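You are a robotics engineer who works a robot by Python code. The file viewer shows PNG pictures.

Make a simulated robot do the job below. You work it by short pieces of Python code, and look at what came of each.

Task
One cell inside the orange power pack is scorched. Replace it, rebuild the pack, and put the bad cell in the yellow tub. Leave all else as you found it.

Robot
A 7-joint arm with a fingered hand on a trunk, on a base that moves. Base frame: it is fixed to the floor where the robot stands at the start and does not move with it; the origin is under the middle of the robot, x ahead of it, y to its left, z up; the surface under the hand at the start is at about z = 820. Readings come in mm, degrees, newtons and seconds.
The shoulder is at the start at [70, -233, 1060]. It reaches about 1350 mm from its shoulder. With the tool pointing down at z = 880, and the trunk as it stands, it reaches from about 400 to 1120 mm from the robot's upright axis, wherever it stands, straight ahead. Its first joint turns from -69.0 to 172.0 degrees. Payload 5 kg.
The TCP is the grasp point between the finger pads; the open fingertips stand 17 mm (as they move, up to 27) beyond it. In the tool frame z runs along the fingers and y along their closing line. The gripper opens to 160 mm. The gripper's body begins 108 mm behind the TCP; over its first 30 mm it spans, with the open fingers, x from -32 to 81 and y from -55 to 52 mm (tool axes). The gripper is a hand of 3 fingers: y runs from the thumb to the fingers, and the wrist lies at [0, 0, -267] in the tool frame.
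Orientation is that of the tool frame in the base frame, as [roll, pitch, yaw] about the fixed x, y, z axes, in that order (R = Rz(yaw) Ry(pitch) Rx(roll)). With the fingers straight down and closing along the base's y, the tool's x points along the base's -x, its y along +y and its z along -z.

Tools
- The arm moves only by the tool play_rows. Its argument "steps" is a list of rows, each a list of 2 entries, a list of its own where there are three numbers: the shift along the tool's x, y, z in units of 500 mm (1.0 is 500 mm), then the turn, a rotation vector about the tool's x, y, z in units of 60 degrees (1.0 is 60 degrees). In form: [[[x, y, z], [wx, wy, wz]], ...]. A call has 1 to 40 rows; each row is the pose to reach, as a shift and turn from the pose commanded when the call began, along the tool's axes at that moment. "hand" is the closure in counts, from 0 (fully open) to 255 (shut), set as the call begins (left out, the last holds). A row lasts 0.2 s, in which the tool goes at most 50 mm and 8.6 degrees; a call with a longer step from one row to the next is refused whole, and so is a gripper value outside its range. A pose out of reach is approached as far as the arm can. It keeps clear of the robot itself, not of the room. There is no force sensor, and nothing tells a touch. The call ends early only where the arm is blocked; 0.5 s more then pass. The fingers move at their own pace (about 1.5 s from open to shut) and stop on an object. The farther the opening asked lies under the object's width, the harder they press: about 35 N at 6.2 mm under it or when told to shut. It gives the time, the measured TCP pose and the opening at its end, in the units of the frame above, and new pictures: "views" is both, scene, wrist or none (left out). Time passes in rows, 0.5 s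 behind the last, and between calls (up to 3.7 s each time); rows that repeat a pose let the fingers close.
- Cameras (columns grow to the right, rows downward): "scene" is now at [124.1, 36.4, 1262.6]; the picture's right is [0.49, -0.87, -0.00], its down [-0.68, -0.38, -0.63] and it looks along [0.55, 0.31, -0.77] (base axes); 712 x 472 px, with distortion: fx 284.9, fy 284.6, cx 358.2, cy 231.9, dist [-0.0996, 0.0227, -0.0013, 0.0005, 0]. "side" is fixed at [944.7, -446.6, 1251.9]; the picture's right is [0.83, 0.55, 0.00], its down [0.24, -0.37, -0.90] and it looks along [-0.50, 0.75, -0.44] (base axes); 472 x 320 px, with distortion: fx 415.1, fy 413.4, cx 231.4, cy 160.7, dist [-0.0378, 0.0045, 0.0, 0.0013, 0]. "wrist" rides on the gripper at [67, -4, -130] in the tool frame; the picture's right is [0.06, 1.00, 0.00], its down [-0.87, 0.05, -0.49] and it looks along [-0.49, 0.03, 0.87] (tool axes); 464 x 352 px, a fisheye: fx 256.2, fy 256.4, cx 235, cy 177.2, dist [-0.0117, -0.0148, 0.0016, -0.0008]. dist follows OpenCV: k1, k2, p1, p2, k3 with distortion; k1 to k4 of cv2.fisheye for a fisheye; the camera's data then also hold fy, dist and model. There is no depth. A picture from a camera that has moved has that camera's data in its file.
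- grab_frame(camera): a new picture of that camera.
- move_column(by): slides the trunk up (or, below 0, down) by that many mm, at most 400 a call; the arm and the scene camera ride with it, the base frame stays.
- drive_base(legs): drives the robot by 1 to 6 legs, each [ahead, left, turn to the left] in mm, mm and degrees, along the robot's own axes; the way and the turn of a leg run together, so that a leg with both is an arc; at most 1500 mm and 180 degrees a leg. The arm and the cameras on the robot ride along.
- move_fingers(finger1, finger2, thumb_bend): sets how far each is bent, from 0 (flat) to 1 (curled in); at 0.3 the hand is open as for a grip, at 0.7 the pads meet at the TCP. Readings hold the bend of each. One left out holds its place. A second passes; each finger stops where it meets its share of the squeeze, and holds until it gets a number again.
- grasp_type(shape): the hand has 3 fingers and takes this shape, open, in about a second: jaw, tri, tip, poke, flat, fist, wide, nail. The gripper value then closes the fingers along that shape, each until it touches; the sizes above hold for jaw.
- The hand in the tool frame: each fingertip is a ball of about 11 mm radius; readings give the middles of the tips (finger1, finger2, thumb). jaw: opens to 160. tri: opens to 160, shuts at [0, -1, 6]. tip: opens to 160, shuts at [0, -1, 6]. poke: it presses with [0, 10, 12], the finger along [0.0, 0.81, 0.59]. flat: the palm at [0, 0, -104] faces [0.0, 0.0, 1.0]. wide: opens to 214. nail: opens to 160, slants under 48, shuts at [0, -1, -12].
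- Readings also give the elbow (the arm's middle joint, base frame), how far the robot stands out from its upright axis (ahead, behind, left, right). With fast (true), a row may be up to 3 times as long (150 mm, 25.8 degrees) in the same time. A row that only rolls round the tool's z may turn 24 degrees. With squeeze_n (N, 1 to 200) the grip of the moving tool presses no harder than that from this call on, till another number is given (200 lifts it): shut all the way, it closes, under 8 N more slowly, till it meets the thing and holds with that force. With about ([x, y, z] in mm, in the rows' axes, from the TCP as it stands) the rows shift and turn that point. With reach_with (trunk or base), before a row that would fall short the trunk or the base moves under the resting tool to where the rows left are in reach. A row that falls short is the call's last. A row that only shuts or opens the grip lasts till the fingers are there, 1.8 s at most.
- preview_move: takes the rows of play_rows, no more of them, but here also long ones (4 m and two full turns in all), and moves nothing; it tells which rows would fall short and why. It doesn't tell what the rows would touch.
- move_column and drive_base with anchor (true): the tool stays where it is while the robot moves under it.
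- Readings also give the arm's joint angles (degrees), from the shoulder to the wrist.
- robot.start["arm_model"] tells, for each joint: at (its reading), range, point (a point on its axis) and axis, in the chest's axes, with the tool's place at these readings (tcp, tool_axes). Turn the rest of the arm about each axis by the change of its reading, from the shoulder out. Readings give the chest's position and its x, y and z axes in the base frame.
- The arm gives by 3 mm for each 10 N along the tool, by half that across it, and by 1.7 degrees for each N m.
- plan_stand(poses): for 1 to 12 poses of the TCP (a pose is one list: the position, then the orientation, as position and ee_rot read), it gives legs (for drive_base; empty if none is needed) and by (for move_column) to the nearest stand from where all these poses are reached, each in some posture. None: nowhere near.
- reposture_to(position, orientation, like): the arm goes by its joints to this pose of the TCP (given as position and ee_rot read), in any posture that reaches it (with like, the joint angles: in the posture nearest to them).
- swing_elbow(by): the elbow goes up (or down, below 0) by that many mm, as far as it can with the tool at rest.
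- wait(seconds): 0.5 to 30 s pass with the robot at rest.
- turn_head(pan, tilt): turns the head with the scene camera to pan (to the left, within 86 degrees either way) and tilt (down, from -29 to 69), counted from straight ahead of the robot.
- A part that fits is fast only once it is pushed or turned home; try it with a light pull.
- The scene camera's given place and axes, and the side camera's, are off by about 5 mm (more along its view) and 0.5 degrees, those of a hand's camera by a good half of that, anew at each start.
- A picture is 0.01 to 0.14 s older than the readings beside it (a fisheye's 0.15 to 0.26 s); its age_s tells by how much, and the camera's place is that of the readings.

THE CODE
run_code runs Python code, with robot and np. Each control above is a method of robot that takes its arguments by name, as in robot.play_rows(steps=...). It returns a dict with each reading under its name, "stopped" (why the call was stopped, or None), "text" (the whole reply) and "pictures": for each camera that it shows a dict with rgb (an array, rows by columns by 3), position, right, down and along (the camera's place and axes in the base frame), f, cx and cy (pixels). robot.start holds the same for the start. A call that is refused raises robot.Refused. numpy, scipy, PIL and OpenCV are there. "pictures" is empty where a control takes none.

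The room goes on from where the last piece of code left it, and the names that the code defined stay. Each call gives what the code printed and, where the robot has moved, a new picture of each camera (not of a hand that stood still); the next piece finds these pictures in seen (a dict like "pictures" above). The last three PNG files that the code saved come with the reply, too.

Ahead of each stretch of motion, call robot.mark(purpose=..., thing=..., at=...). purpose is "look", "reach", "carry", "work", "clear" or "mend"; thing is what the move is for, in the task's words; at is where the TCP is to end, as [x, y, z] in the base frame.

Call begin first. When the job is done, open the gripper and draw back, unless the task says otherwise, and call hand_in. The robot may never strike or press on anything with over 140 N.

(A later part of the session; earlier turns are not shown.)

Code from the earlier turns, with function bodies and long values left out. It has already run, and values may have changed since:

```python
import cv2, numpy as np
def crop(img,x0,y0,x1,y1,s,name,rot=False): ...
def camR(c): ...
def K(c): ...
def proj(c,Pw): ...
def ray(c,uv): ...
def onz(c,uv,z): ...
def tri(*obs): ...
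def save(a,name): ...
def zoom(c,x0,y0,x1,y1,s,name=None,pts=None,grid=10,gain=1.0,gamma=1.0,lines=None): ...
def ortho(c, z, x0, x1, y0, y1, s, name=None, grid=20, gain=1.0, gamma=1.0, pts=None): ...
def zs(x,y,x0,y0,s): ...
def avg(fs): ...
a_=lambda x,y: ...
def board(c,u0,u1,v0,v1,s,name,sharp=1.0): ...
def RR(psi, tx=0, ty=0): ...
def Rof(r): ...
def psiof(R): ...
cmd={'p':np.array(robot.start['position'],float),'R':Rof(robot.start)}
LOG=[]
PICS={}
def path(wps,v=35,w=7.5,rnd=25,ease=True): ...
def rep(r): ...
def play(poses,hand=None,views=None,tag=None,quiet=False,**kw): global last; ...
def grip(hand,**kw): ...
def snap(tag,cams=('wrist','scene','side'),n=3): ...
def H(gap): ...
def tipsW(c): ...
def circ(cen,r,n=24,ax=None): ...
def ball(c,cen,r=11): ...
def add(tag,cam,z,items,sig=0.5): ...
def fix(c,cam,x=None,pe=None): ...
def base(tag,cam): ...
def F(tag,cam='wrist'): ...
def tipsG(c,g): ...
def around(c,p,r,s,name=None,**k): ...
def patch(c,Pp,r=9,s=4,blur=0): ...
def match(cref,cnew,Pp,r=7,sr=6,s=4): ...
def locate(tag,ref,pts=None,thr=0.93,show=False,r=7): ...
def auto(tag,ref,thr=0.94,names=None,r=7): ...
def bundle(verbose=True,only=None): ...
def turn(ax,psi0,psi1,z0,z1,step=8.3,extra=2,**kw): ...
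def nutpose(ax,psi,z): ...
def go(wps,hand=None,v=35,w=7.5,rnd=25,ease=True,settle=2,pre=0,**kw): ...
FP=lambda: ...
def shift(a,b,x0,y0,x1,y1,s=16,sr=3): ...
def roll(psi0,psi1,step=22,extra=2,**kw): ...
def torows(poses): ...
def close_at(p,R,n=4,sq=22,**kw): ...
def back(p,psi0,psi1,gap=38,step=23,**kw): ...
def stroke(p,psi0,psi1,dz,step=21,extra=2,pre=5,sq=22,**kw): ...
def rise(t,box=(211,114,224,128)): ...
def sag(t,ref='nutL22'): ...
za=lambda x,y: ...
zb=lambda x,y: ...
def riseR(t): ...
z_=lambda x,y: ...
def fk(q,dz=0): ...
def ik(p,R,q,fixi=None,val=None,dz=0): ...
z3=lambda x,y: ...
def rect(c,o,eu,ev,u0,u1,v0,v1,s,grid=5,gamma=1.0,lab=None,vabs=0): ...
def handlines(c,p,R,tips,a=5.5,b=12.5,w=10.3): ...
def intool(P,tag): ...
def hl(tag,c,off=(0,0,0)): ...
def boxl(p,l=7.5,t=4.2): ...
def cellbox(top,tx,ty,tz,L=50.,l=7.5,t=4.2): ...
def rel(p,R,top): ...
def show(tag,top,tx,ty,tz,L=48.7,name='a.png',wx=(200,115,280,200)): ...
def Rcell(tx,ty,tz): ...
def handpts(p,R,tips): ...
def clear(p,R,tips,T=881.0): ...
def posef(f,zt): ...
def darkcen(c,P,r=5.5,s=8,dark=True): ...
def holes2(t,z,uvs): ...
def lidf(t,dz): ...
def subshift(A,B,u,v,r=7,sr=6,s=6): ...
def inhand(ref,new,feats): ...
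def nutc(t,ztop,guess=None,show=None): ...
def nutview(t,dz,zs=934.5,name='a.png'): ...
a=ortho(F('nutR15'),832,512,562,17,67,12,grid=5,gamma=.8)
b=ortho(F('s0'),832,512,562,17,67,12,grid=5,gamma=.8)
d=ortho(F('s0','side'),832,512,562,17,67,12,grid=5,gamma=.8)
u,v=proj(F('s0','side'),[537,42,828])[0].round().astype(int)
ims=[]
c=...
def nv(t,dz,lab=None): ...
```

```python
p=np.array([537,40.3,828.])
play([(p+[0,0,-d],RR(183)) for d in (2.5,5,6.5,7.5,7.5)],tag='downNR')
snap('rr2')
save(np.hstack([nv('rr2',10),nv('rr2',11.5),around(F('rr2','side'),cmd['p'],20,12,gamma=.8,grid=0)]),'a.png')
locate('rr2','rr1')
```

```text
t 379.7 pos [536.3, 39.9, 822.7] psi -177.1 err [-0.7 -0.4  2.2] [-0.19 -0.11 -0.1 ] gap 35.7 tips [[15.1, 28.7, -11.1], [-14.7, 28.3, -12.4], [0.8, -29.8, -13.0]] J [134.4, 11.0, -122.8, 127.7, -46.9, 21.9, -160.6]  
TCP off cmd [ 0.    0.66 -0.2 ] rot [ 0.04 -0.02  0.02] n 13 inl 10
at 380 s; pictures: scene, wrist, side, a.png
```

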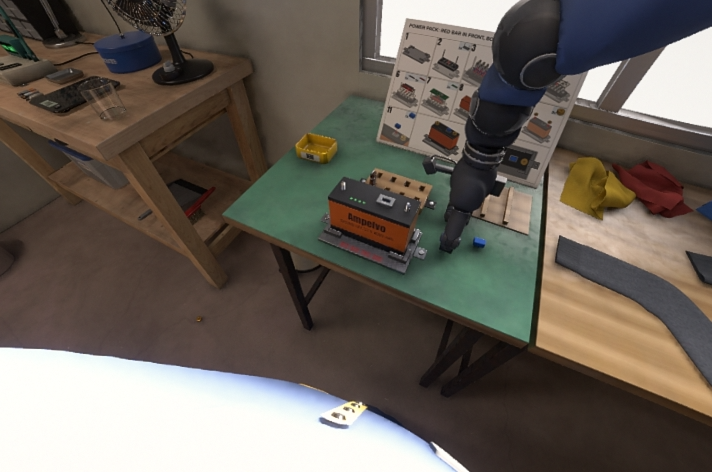

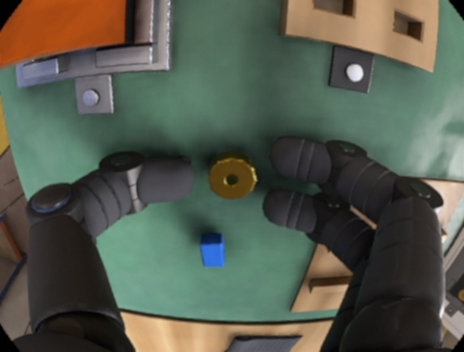

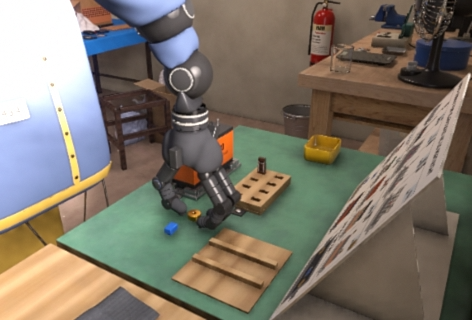

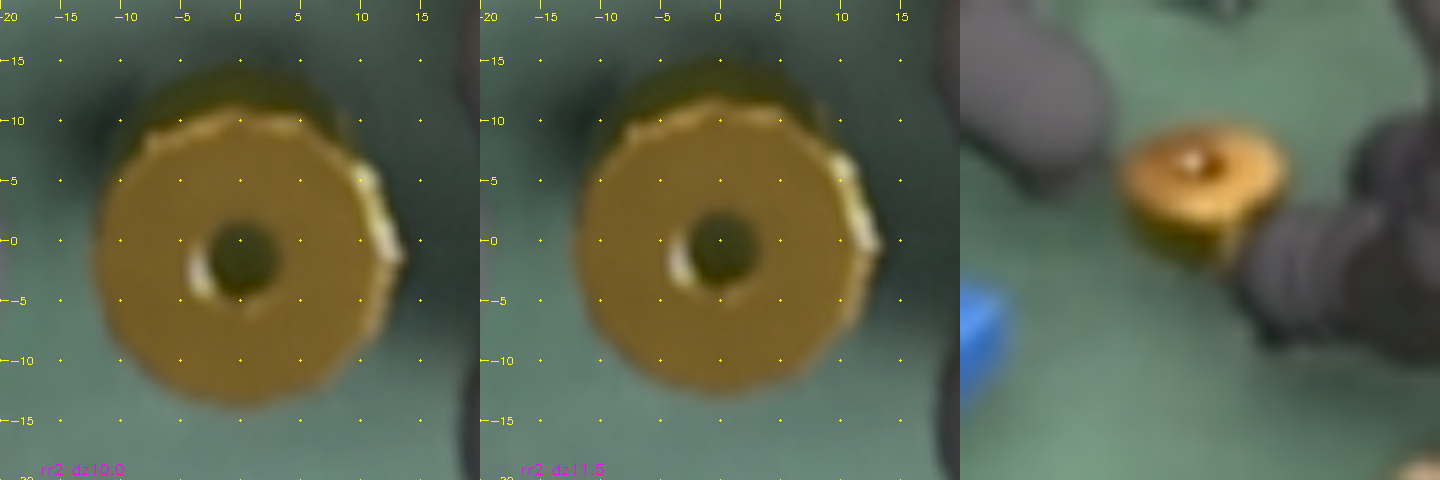

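```python
p=np.array([537.1,39.8,819.3])
play([(p,RR(183))]*2,tag='downNR2')
close_at(p,RR(183),n=4,sq=6,tag='gripNR')
snap('rr3')
save(np.hstack([nv('rr3',12.3),nv('nutL28',12.3),around(F('rr3','side'),cmd['p'],20,12,gamma=.8,grid=0)]),'a.png')
locate('rr3','rr1')
```

```text
t 380.2 pos [536.0, 38.3, 820.6] psi -177.1 err [-1.1 -1.5  1.3] [-0.19 -0.11 -0.1 ] gap 35.7 tips [[15.1, 28.7, -11.1], [-14.7, 28.3, -12.4], [0.8, -29.8, -13.0]] J [134.3, 11.0, -122.9, 127.7, -46.9, 21.7, -160.6]  
t 382.2 pos [536.4, 38.3, 820.5] psi -177.1 err [-0.7 -1.5  1.2] [-0.19 -0.11 -0.1 ] gap 13.7 tips [[14.4, 15.8, -12.1], [-15.6, 14.4, -12.1], [0.1, -21.1, -13.0]] J [134.3, 11.0, -122.9, 127.7, -46.9, 21.7, -160.6]  
TCP off cmd [ 0.01  0.54 -0.67] rot [ 0.03 -0.01  0.01] n 11 inl 9
at 382 s; pictures: scene, wrist, side, a.png
```

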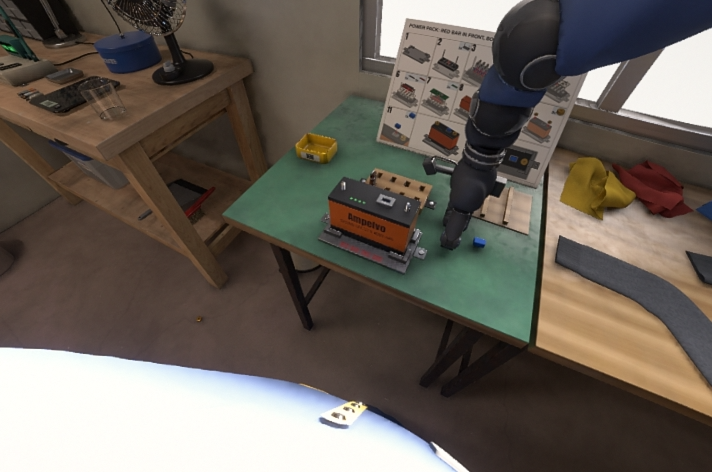

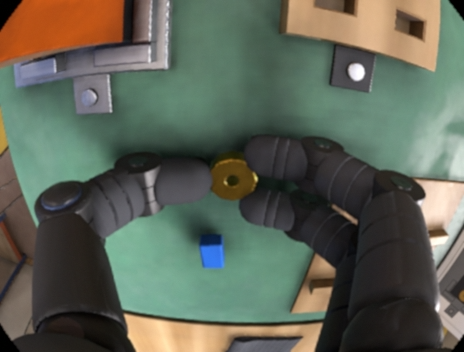

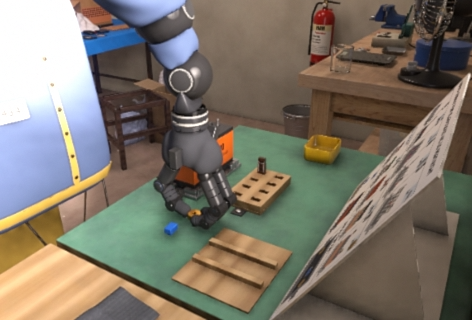

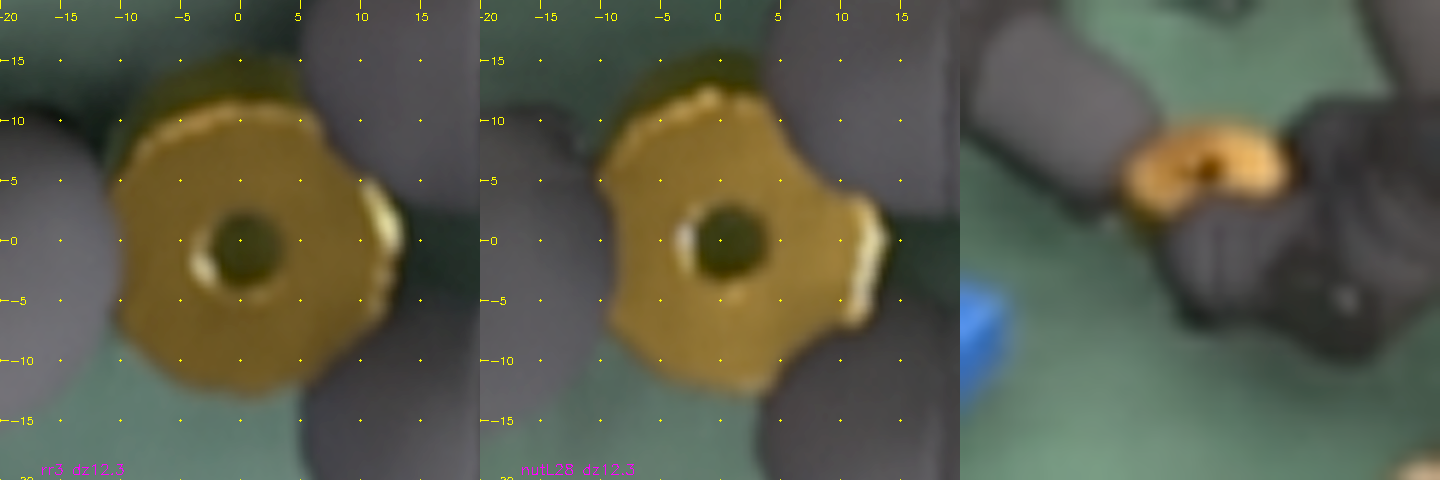

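```python
robot.mark(purpose="carry",thing="right nut",at=[456.9,118.4,925])
go([((537.1,39.8,850),None)],v=8,settle=2,tag='liftNR')
snap('rr4')
save(np.hstack([nv('rr4',13.3),nv('rr3',13.3),around(F('rr4','side'),cmd['p'],20,12,gamma=.8,grid=0)]),'a.png')
```

```text
t 383.5 pos [537.4, 39.8, 851.0] psi -177.1 err [0.3 0.  1. ] [-0.19 -0.11 -0.1 ] gap 13.4 tips [[14.4, 15.8, -12.1], [-15.6, 14.4, -12.1], [0.1, -21.1, -13.0]] J [136.5, 12.1, -121.4, 127.3, -47.8, 25.0, -161.1]
at 384 s; pictures: scene, wrist, side, a.png
```

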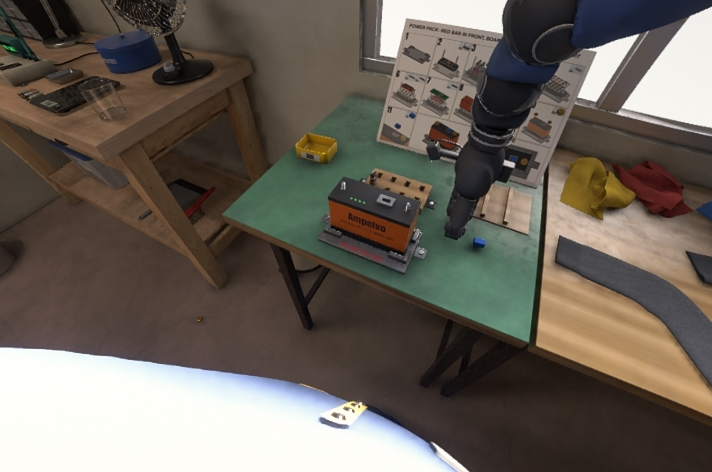

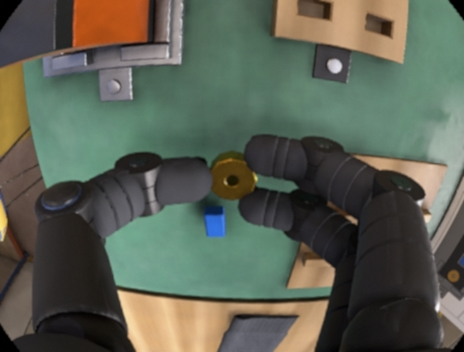

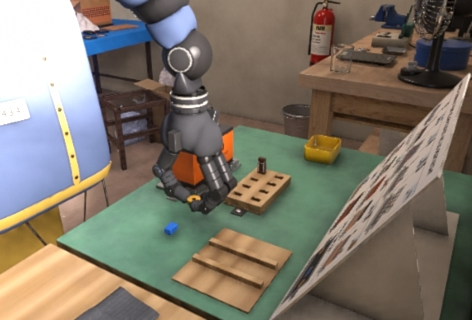

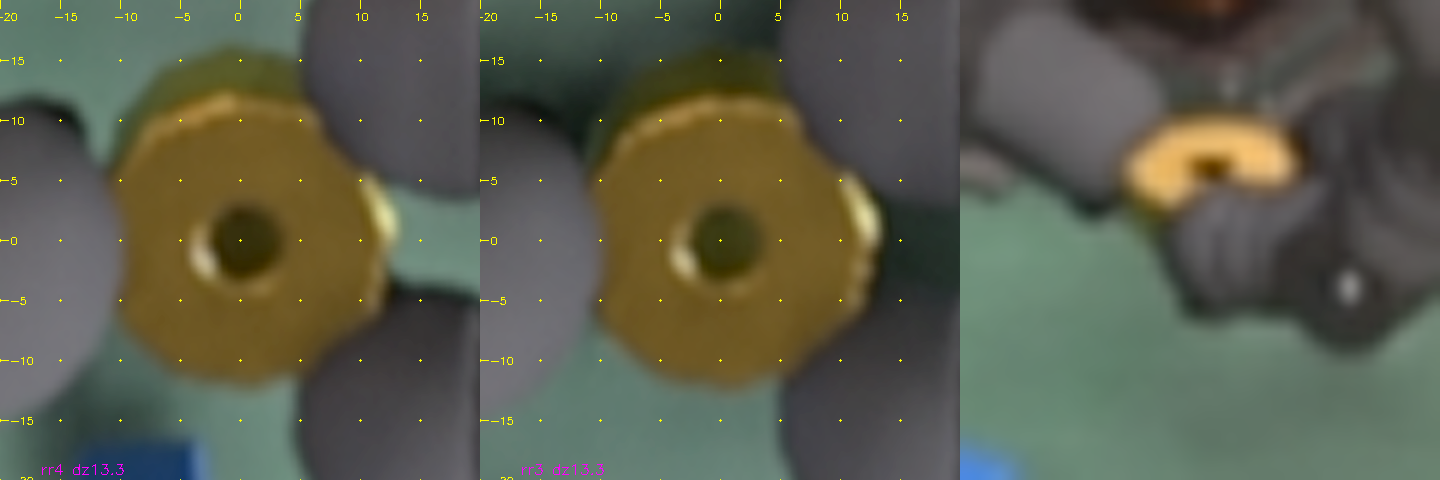

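```python
go([((533,45,955),None),((456.9,118.5,957),None),((456.9,118.5,947),None,8)],v=22,settle=3,tag='overStudR')
snap('rr5')
def sv(t,zs=934.5):
    cp=PICS[t]['wrist']['cp']; cR=PICS[t]['wrist']['cR']
    return rect(F(t),np.r_[cp[:2],zs],cR[:,1],cR[:,0],-20,20,-20,20,12,grid=5,gamma=.7,lab=t+' stud')
save(np.vstack([np.hstack([nv('rr5',13.3),sv('rr5'),around(F('rr5','side'),cmd['p'],20,12,gamma=.8,grid=0)]),np.hstack([nv('nutR13',8),sv('nutR13'),around(F('nutR13','side'),cmd['p'],20,12,gamma=.8,grid=0)])]),'a.png')
```

```text
t 386.6 pos [456.3, 118.9, 947.6] psi -177.1 err [-0.6  0.4  0.6] [-0.29 -0.12 -0.1 ] gap 13.3 tips [[14.4, 15.8, -12.1], [-15.6, 14.4, -12.1], [0.1, -21.1, -13.0]] J [143.8, 8.2, -109.4, 127.0, -47.6, 35.7, -149.6]
at 387 s; pictures: scene, wrist, side, a.png
```

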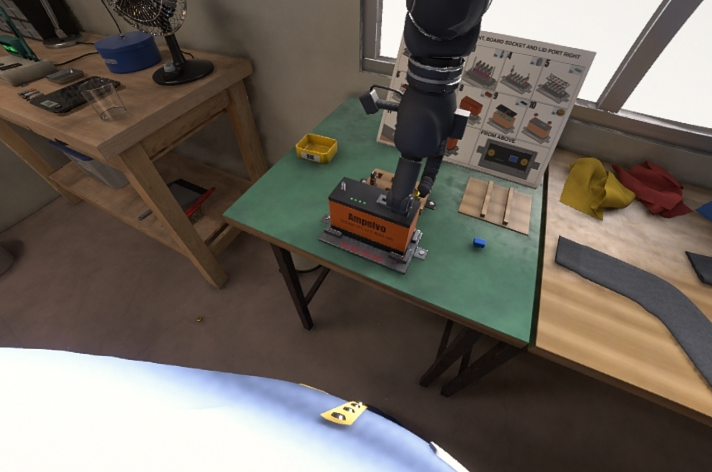

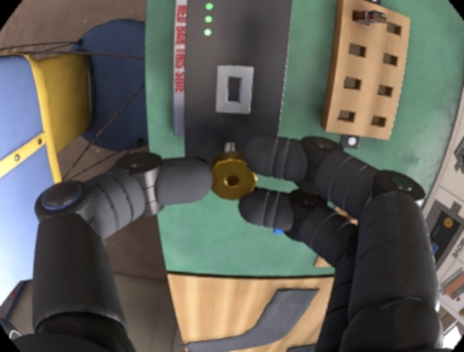

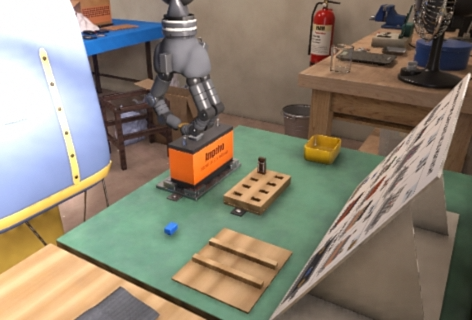

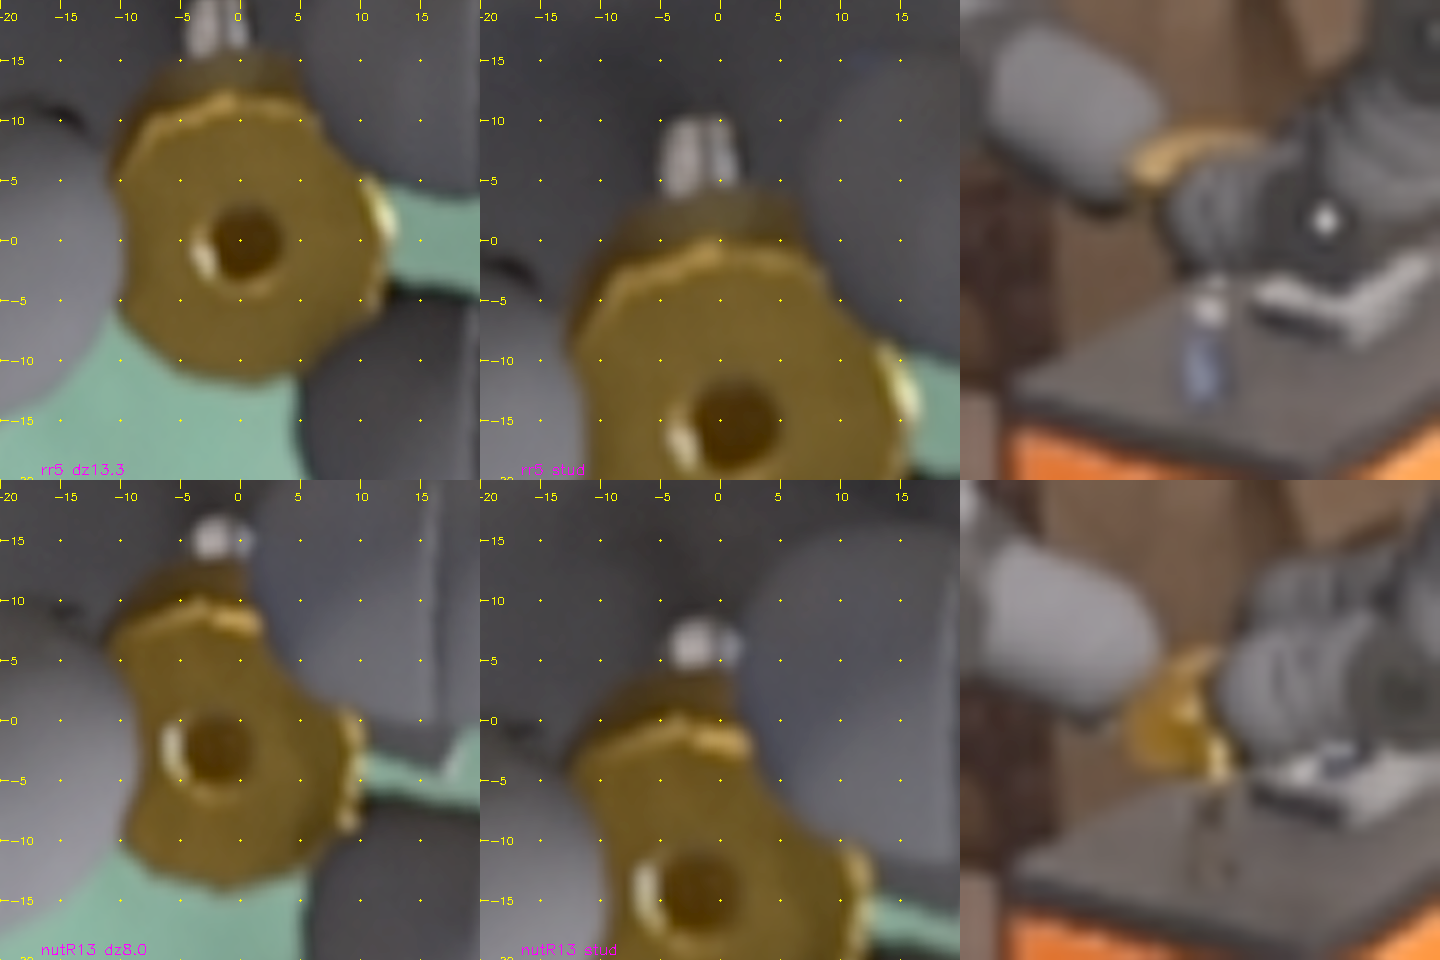

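```python
ims=[]
for t in ['rr5','nutR13','rh6']:
    ims.append(np.vstack([ortho(F(t),926.6,436,476,136,178,11,grid=5,gamma=.8),ortho(F(t),920.3,436,476,100,142,11,grid=5,gamma=.6)]))
save(np.hstack(ims),'a.png')
for t in ['rh5','rh6','nutR12','nutR11']: print(t,PICS[t]['wrist']['cp'],psiof(PICS[t]['wrist']['cR']))
save(np.hstack([around(F('rr5','side'),[456,118.5,935],16,18,gamma=.7,grid=0),around(F('rr5','scene'),[456,118.5,935],16,18,gamma=.7,grid=0)]),'b.png')
```

```text
rh5 [452.50398999 177.81464318 912.9       ] 3.449935786204006
rh6 [453.50398999 180.81464318 959.9       ] 3.449935786204006
nutR12 [456.7 118.3 934. ] -157.0
nutR11 [456.7 118.3 931.5] -157.0
at 387 s; pictures: a.png, b.png
```

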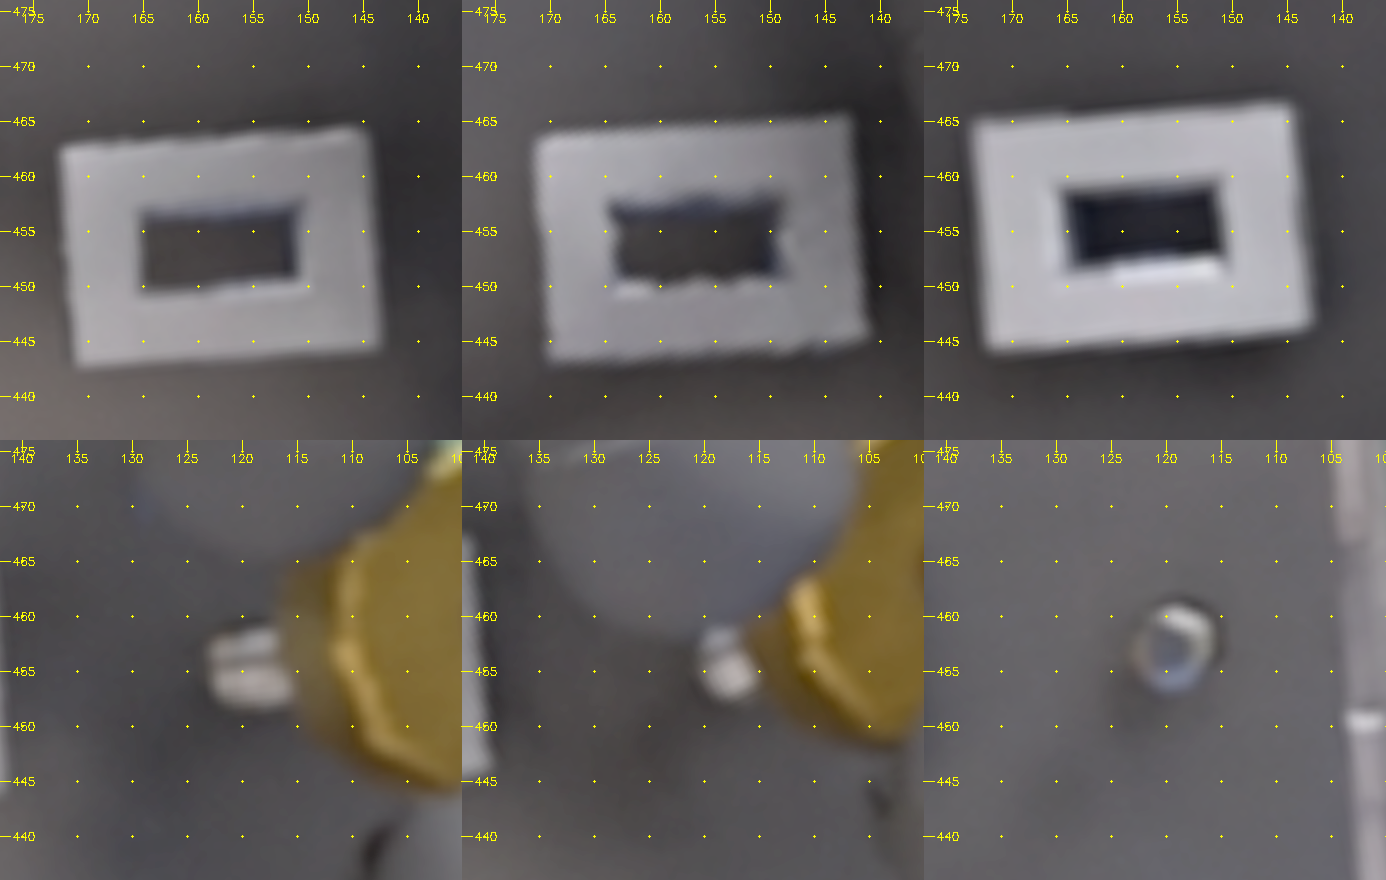

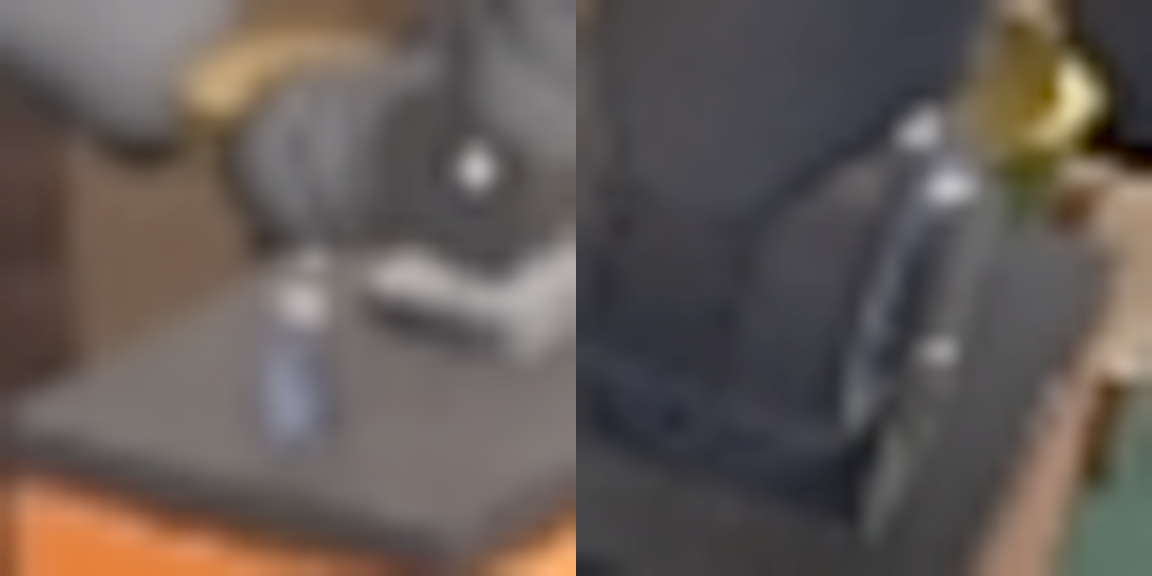

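```python
NR=np.array([454.9,119.7])
R=RR(183)
play([(np.r_[456.0,119.1,944.5],R),(np.r_[NR,941],R),(np.r_[NR,937.5],R),(np.r_[NR,935],R),(np.r_[NR,933],R),(np.r_[NR,931.5],R),(np.r_[NR,930.5],R),(np.r_[NR,930.5],R),(np.r_[NR,930.5],R)],tag='onStudR1')
snap('rr6')
save(np.vstack([np.hstack([nv('rr6',13.3),nv('rr5',13.3),around(F('rr6','side'),cmd['p'],20,12,gamma=.8,grid=0)])]),'a.png')
```

```text
t 388.6 pos [453.7, 119.1, 932.0] psi -177.1 err [-1.2 -0.6  1.5] [-0.19 -0.11 -0.1 ] gap 13.3 tips [[14.4, 15.8, -12.1], [-15.6, 14.4, -12.1], [0.1, -21.1, -13.0]] J [142.5, 7.5, -109.8, 127.7, -47.4, 33.7, -148.9]
at 389 s; pictures: scene, wrist, side, a.png
```

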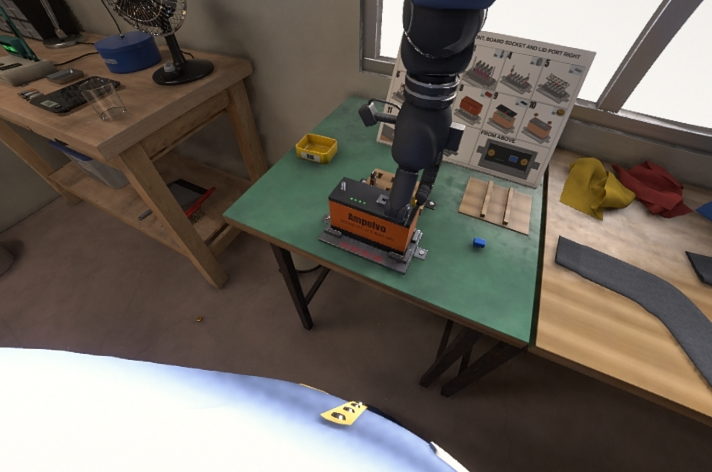

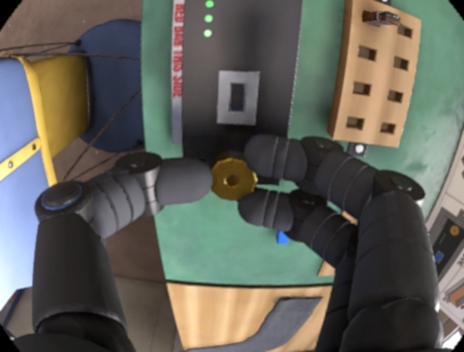

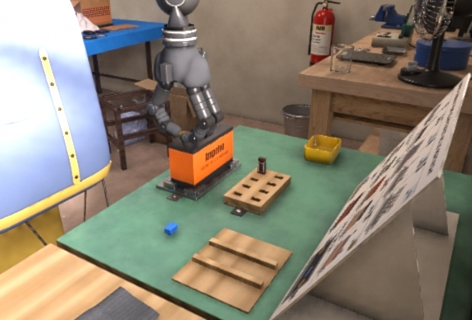

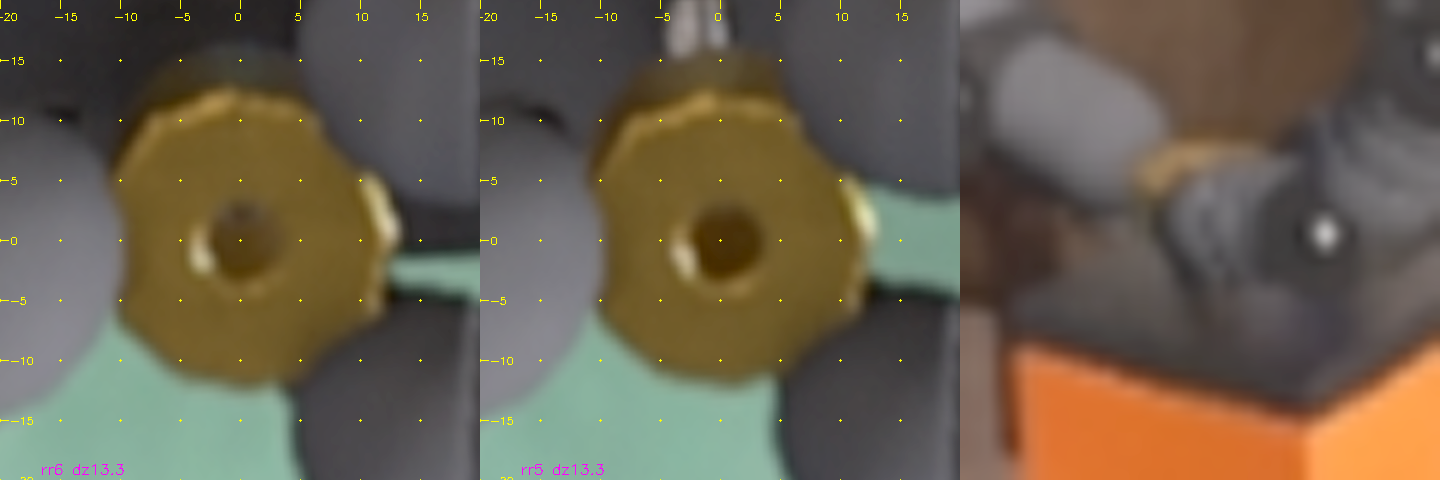

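```python
robot.mark(purpose="work",thing="right nut",at=[454.9,119.7,922.5])
ps=[(np.r_[NR,z],RR(183)) for z in (928.5,926,924,922.8)]+[(np.r_[NR,922.5],RR(a)) for a in (178,168,156,146,143,143,143)]
play(ps,tag='onStudR2')
snap('rr7')
save(np.vstack([np.hstack([nv('rr7',13.3),sv('rr7'),around(F('rr7','side'),cmd['p'],20,12,gamma=.8,grid=0)])]),'a.png')
```

```text
t 390.9 pos [453.3, 120.2, 924.0] psi 142.8 err [-1.6  0.5  1.5] [-0.02  0.14 -0.2 ] gap 12.4 tips [[15.0, 15.7, -11.6], [-15.6, 14.4, -12.1], [0.1, -21.1, -13.0]] J [139.7, 8.0, -107.9, 127.8, -50.3, 32.5, -109.3]
at 391 s; pictures: scene, wrist, side, a.png
```

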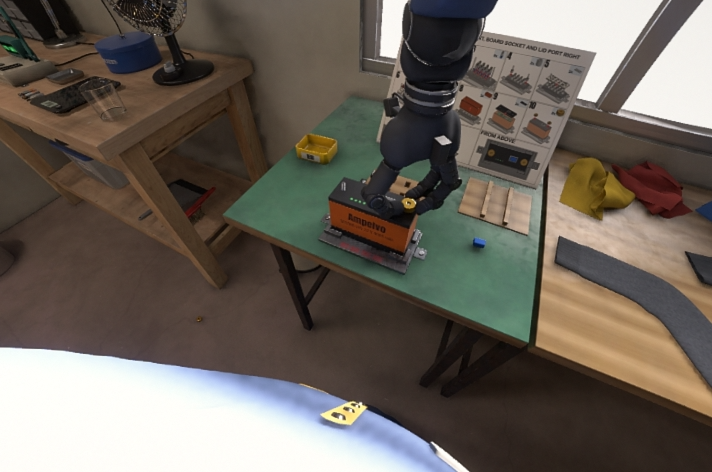

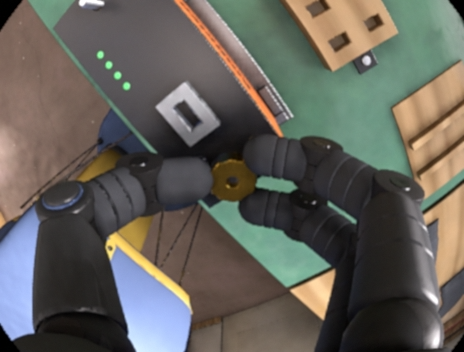

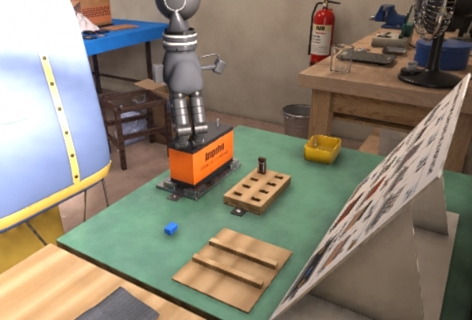

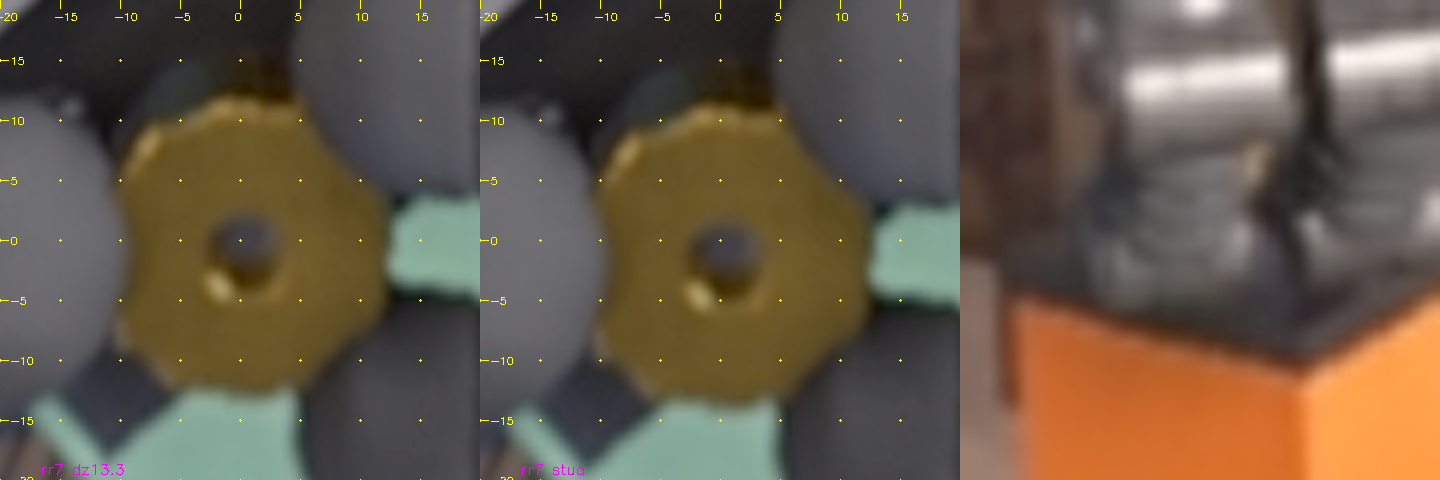

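```python
L=[t for t in PICS if t.startswith('nutR') or t.startswith('plug')]
print([(t,PICS[t]['wrist']['cp'].round(1).tolist(),round(psiof(PICS[t]['wrist']['cR']))) for t in L])
ims=[]
for t in ['nutR1','nutR2','nutR3','nutR4','nutR13','plug5','rr5','rr6','rr7','rh6']:
    if t in PICS:
        a=ortho(F(t),926.6,438,472,138,176,7.5,grid=5,gamma=.8); cv2.putText(a,t+' %d'%psiof(PICS[t]['wrist']['cR']),(40,245),0,.5,(255,0,255),1); ims.append(a)
while len(ims)<10: ims.append(np.zeros_like(ims[0]))
save(np.vstack([np.hstack(ims[:5]),np.hstack(ims[5:])]),'a.png')
```

```text
[('plug2', [451.8, 158.3, 960.0], 3), ('plug3', [453.3, 157.4, 938.5], 3), ('plug4', [453.3, 157.4, 938.5], 3), ('plug5', [453.3, 157.4, 965.0], 3), ('plug6', [530.0, -15.0, 848.0], 3), ('plug7', [530.0, -15.0, 835.0], 3), ('plug8', [530.0, -15.0, 835.0], 3), ('plug9', [530.0, -15.0, 870.0], 3), ('nutR1', [456.7, 117.5, 948.0], -130), ('nutR2', [457.2, 118.8, 927.3], -130), ('nutR3', [456.7, 118.3, 928.2], -155), ('nutR4', [456.7, 118.3, 928.2], -130), ('nutR5', [456.7, 118.3, 929.0], -157), ('nutR6', [456.7, 118.3, 928.0], -130), ('nutR7', [456.7, 118.3, 929.0], -157), ('nutR8', [456.7, 118.3, 928.0], -130), ('nutR9', [456.7, 118.3, 931.5], -157), ('nutR10', [456.7, 118.3, 928.0], 40), ('nutR11', [456.7, 118.3, 931.5], -157), ('nutR12', [456.7, 118.3, 934.0], -157), ('nutR13', [456.7, 118.3, 947.0], -157), ('nutR14', [537.0, 42.0, 825.0], -177), ('nutR15', [537.0, 42.0, 880.0], -177)]
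at 391 s; pictures: a.png
```

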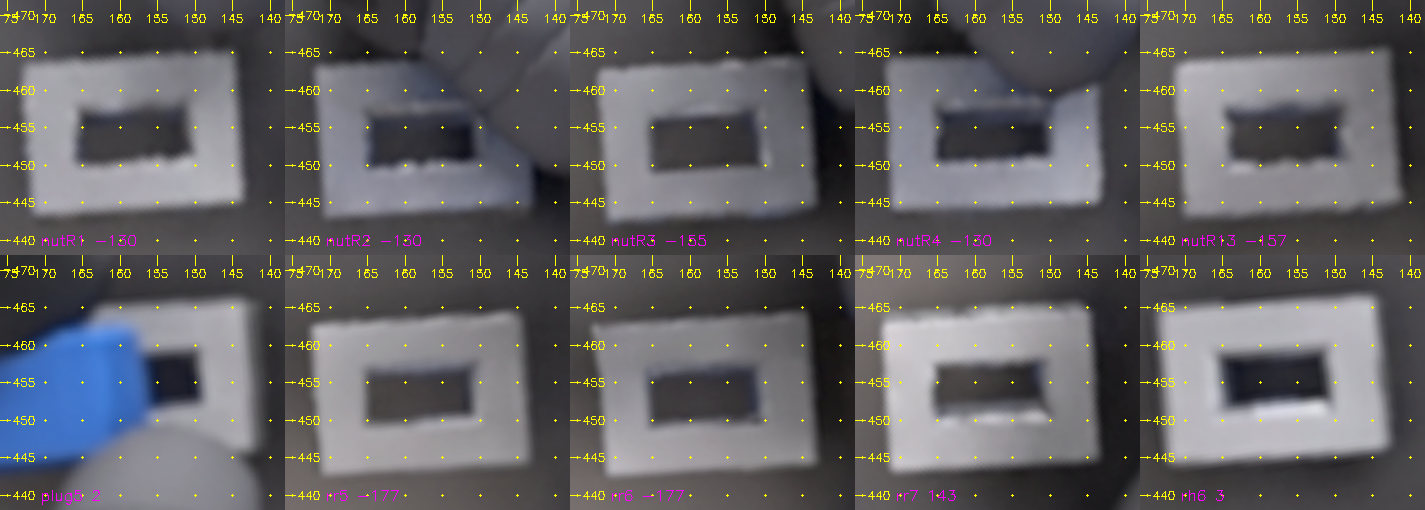

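```python
NR=np.array([456.3,119.1])
p0=cmd['p'].copy(); p1=np.r_[NR,928.5]
play([(p0,RR(143)),(p0,RR(143)),((p0+p1)/2,RR(143)),(p1,RR(148)),(p1,RR(166)),(p1,RR(186)),(p1,RR(200)),(p1,RR(203))],hand=H(38),tag='backR0')
stroke(p1,203,-130,-0.7,sq=20,tag='inR1')
snap('rr8')
save(np.vstack([np.hstack([nv('rr8',7.5),sv('rr8'),around(F('rr8','side'),cmd['p'],20,12,gamma=.8,grid=0)])]),'a.png')
```

```text
t 393.9 pos [455.6, 118.9, 930.3] psi -157.0 err [-0.7 -0.2  1.8] [-0.08  0.18  0.  ] gap 35.5 tips [[14.7, 28.8, -12.4], [-15.2, 29.8, -11.5], [-0.1, -30.9, -13.4]] J [143.5, 7.1, -111.3, 127.6, -45.5, 33.9, -168.9]  
t 400.9 pos [455.2, 119.0, 930.4] psi -130.0 err [-1.1 -0.1  2.6] [ 0.13  0.15 -0.  ] gap 8.1 tips [[15.0, 12.9, -10.9], [-15.5, 11.8, -11.2], [-0.4, -21.7, -13.2]] J [126.9, 10.5, -94.2, 126.7, -68.9, 30.3, 160.6]
at 401 s; pictures: scene, wrist, side, a.png
```

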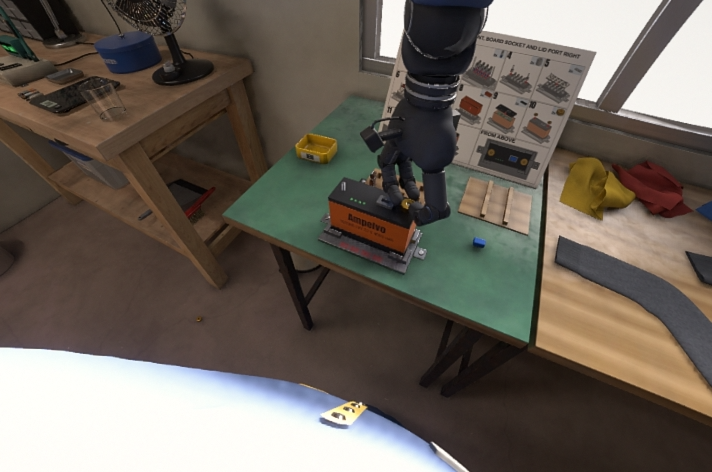

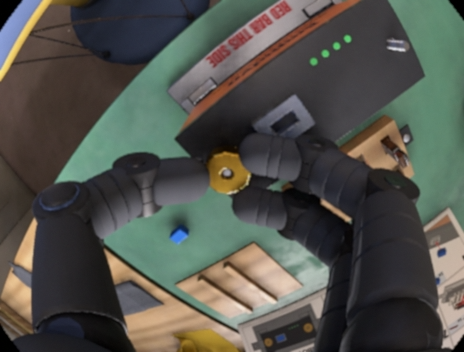

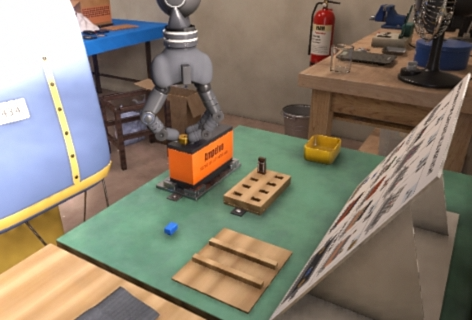

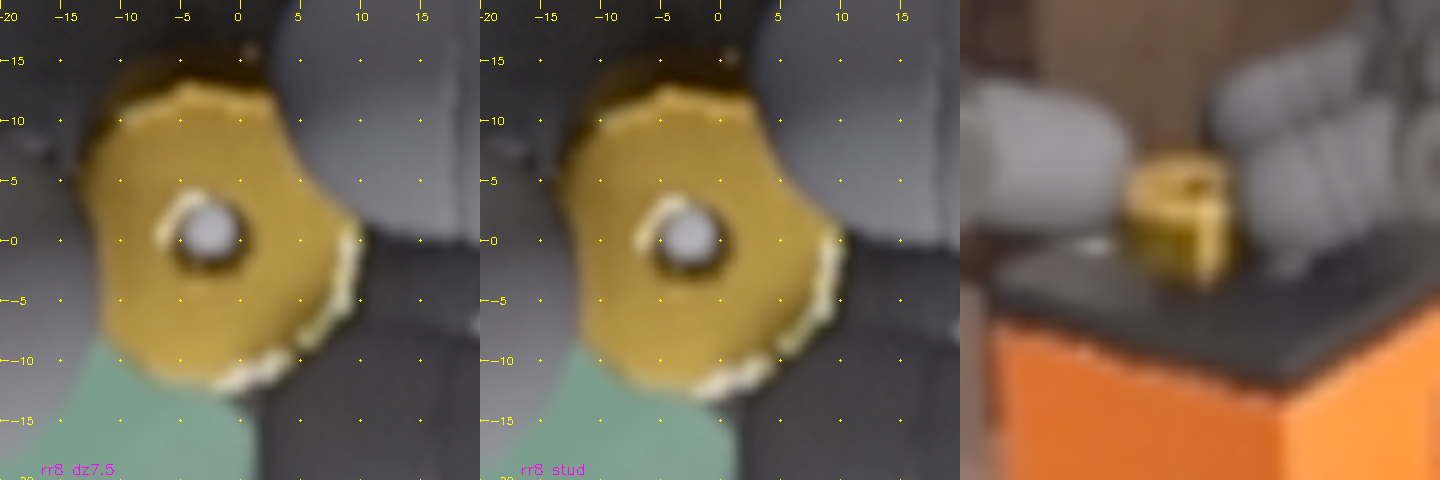

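```python
def packshift(t,ref='s0'):
    A=PICS[ref]['side']; B=PICS[t]['side']; A2=PICS[ref]['scene']; B2=PICS[t]['scene']
    print(t,'side corner',shift(A,B,186,152,202,168),'text',shift(A,B,202,150,226,168),'scene text',shift(A2,B2,342,210,390,236))
packshift('rr8'); packshift('rr7'); packshift('rr5')
ims=[]
for t in ['nutR2','nutR4','nutR6','nutR8','rr8']:
    ims.append(np.vstack([sv(t)[60:420,60:420],around(F(t,'side'),[456.5,118.5,928],15,12,gamma=.8,grid=0)]))
    print(t,PICS[t]['wrist']['cp'],PICS[t]['wrist']['tips'].tolist())
save(np.hstack(ims),'a.png')
```

```text
rr8 side corner (-0.81, 0.06) text (-0.81, 0.12) scene text (-0.62, 0.5)
rr7 side corner (-0.19, 0.06) text (-0.06, -0.06) scene text (-0.56, 0.25)
rr5 side corner (0.12, 0.0) text (0.0, 0.0) scene text (-0.31, 0.0)
nutR2 [457.1848854  118.76509806 927.3       ] [[14.7, 15.5, -11.0], [-15.1, 14.5, -12.0], [0.2, -20.4, -12.8]]
nutR4 [456.7 118.3 928.2] [[14.3, 30.5, -11.8], [-14.3, 28.1, -11.4], [0.5, -30.8, -13.2]]
nutR6 [456.7 118.3 928. ] [[15.6, 29.5, -11.1], [-14.9, 29.9, -12.2], [-0.3, -31.1, -14.2]]
nutR8 [456.7 118.3 928. ] [[15.1, 29.9, -10.5], [-15.2, 29.6, -12.4], [0.0, -31.5, -13.2]]
rr8 [456.3 119.1 927.8] [[15.0, 12.9, -10.9], [-15.5, 11.8, -11.2], [-0.4, -21.7, -13.2]]
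at 401 s; pictures: a.png
```

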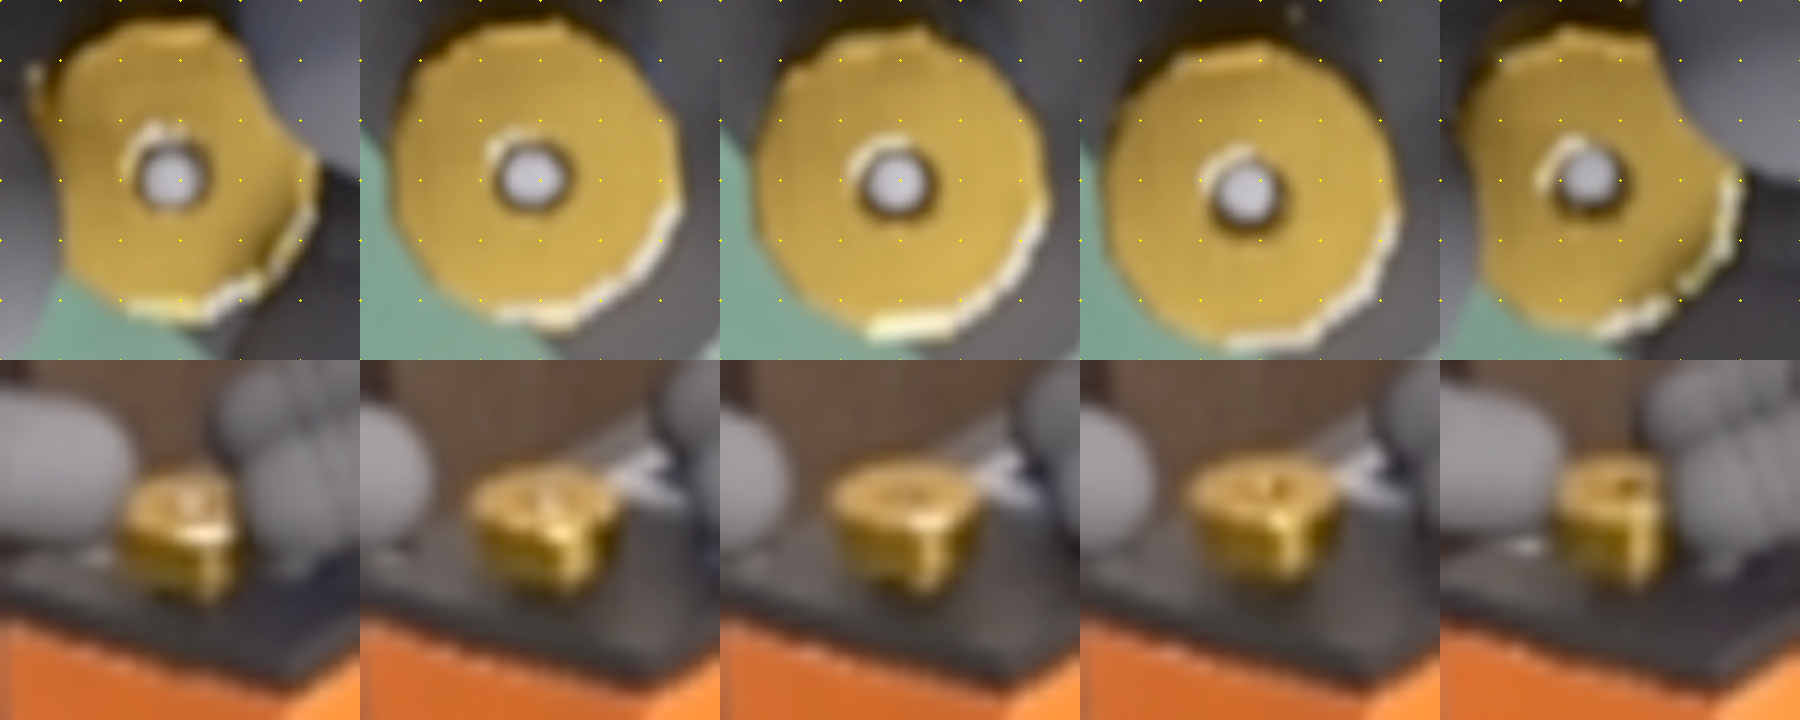

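```python
NR=np.array([456.2,118.7])
p1=np.r_[NR,928.2]
back(p1,-130,203,tag='backR1'); stroke(p1,203,-130,-0.7,sq=18,tag='inR2'); snap('rr9'); packshift('rr9')
p1=np.r_[NR,928.0]
back(p1,-130,203,tag='backR2'); stroke(p1,203,-130,-0.6,sq=18,tag='inR3'); snap('rr10'); packshift('rr10')
ims=[]
for t in ['rr8','rr9','rr10','nutR4','nutR2']:
    ims.append(np.vstack([sv(t)[60:420,60:420],around(F(t,'side'),[456.5,118.5,928],15,12,gamma=.8,grid=0)]))
save(np.hstack(ims),'a.png')
```

```text
t 406.3 pos [457.3, 119.3, 930.6] psi -157.2 err [1.1 0.6 2.4] [-0.11 -0.26 -0.2 ] gap 38.2 tips [[14.8, 29.9, -10.6], [-14.8, 29.9, -12.6], [0.5, -31.2, -13.2]] J [143.7, 7.1, -111.3, 127.8, -45.4, 33.6, -168.6]  
t 412.4 pos [456.8, 119.8, 931.0] psi -130.1 err [0.6 1.1 3.5] [ 0.01 -0.14 -0.1 ] gap 8.5 tips [[15.0, 12.8, -10.1], [-15.0, 13.8, -10.8], [-0.3, -21.1, -12.9]] J [126.7, 10.4, -93.8, 127.0, -69.4, 29.9, 160.9]  
rr9 side corner (-0.62, -0.06) text (-0.75, 0.06) scene text (-0.19, 0.69)
t 417.8 pos [456.7, 119.8, 929.1] psi -157.1 err [0.5 1.1 1.1] [ 0.04 -0.09 -0.1 ] gap 37.0 tips [[15.6, 30.3, -10.8], [-15.1, 29.7, -12.4], [-1.0, -32.7, -12.6]] J [143.3, 7.3, -111.0, 127.8, -45.8, 33.6, -168.8]  
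t 423.9 pos [454.4, 118.6, 930.3] psi -130.4 err [-1.8 -0.1  2.9] [-0.14 -0.01 -0.4 ] gap 8.6 tips [[15.3, 12.1, -10.8], [-14.7, 15.1, -11.5], [0.1, -21.2, -12.5]] J [126.6, 10.4, -93.8, 126.9, -69.4, 30.0, 161.0]  
rr10 side corner (-0.19, 0.19) text (-0.19, 0.19) scene text (0.0, 0.38)
at 424 s; pictures: scene, wrist, side, a.png
```

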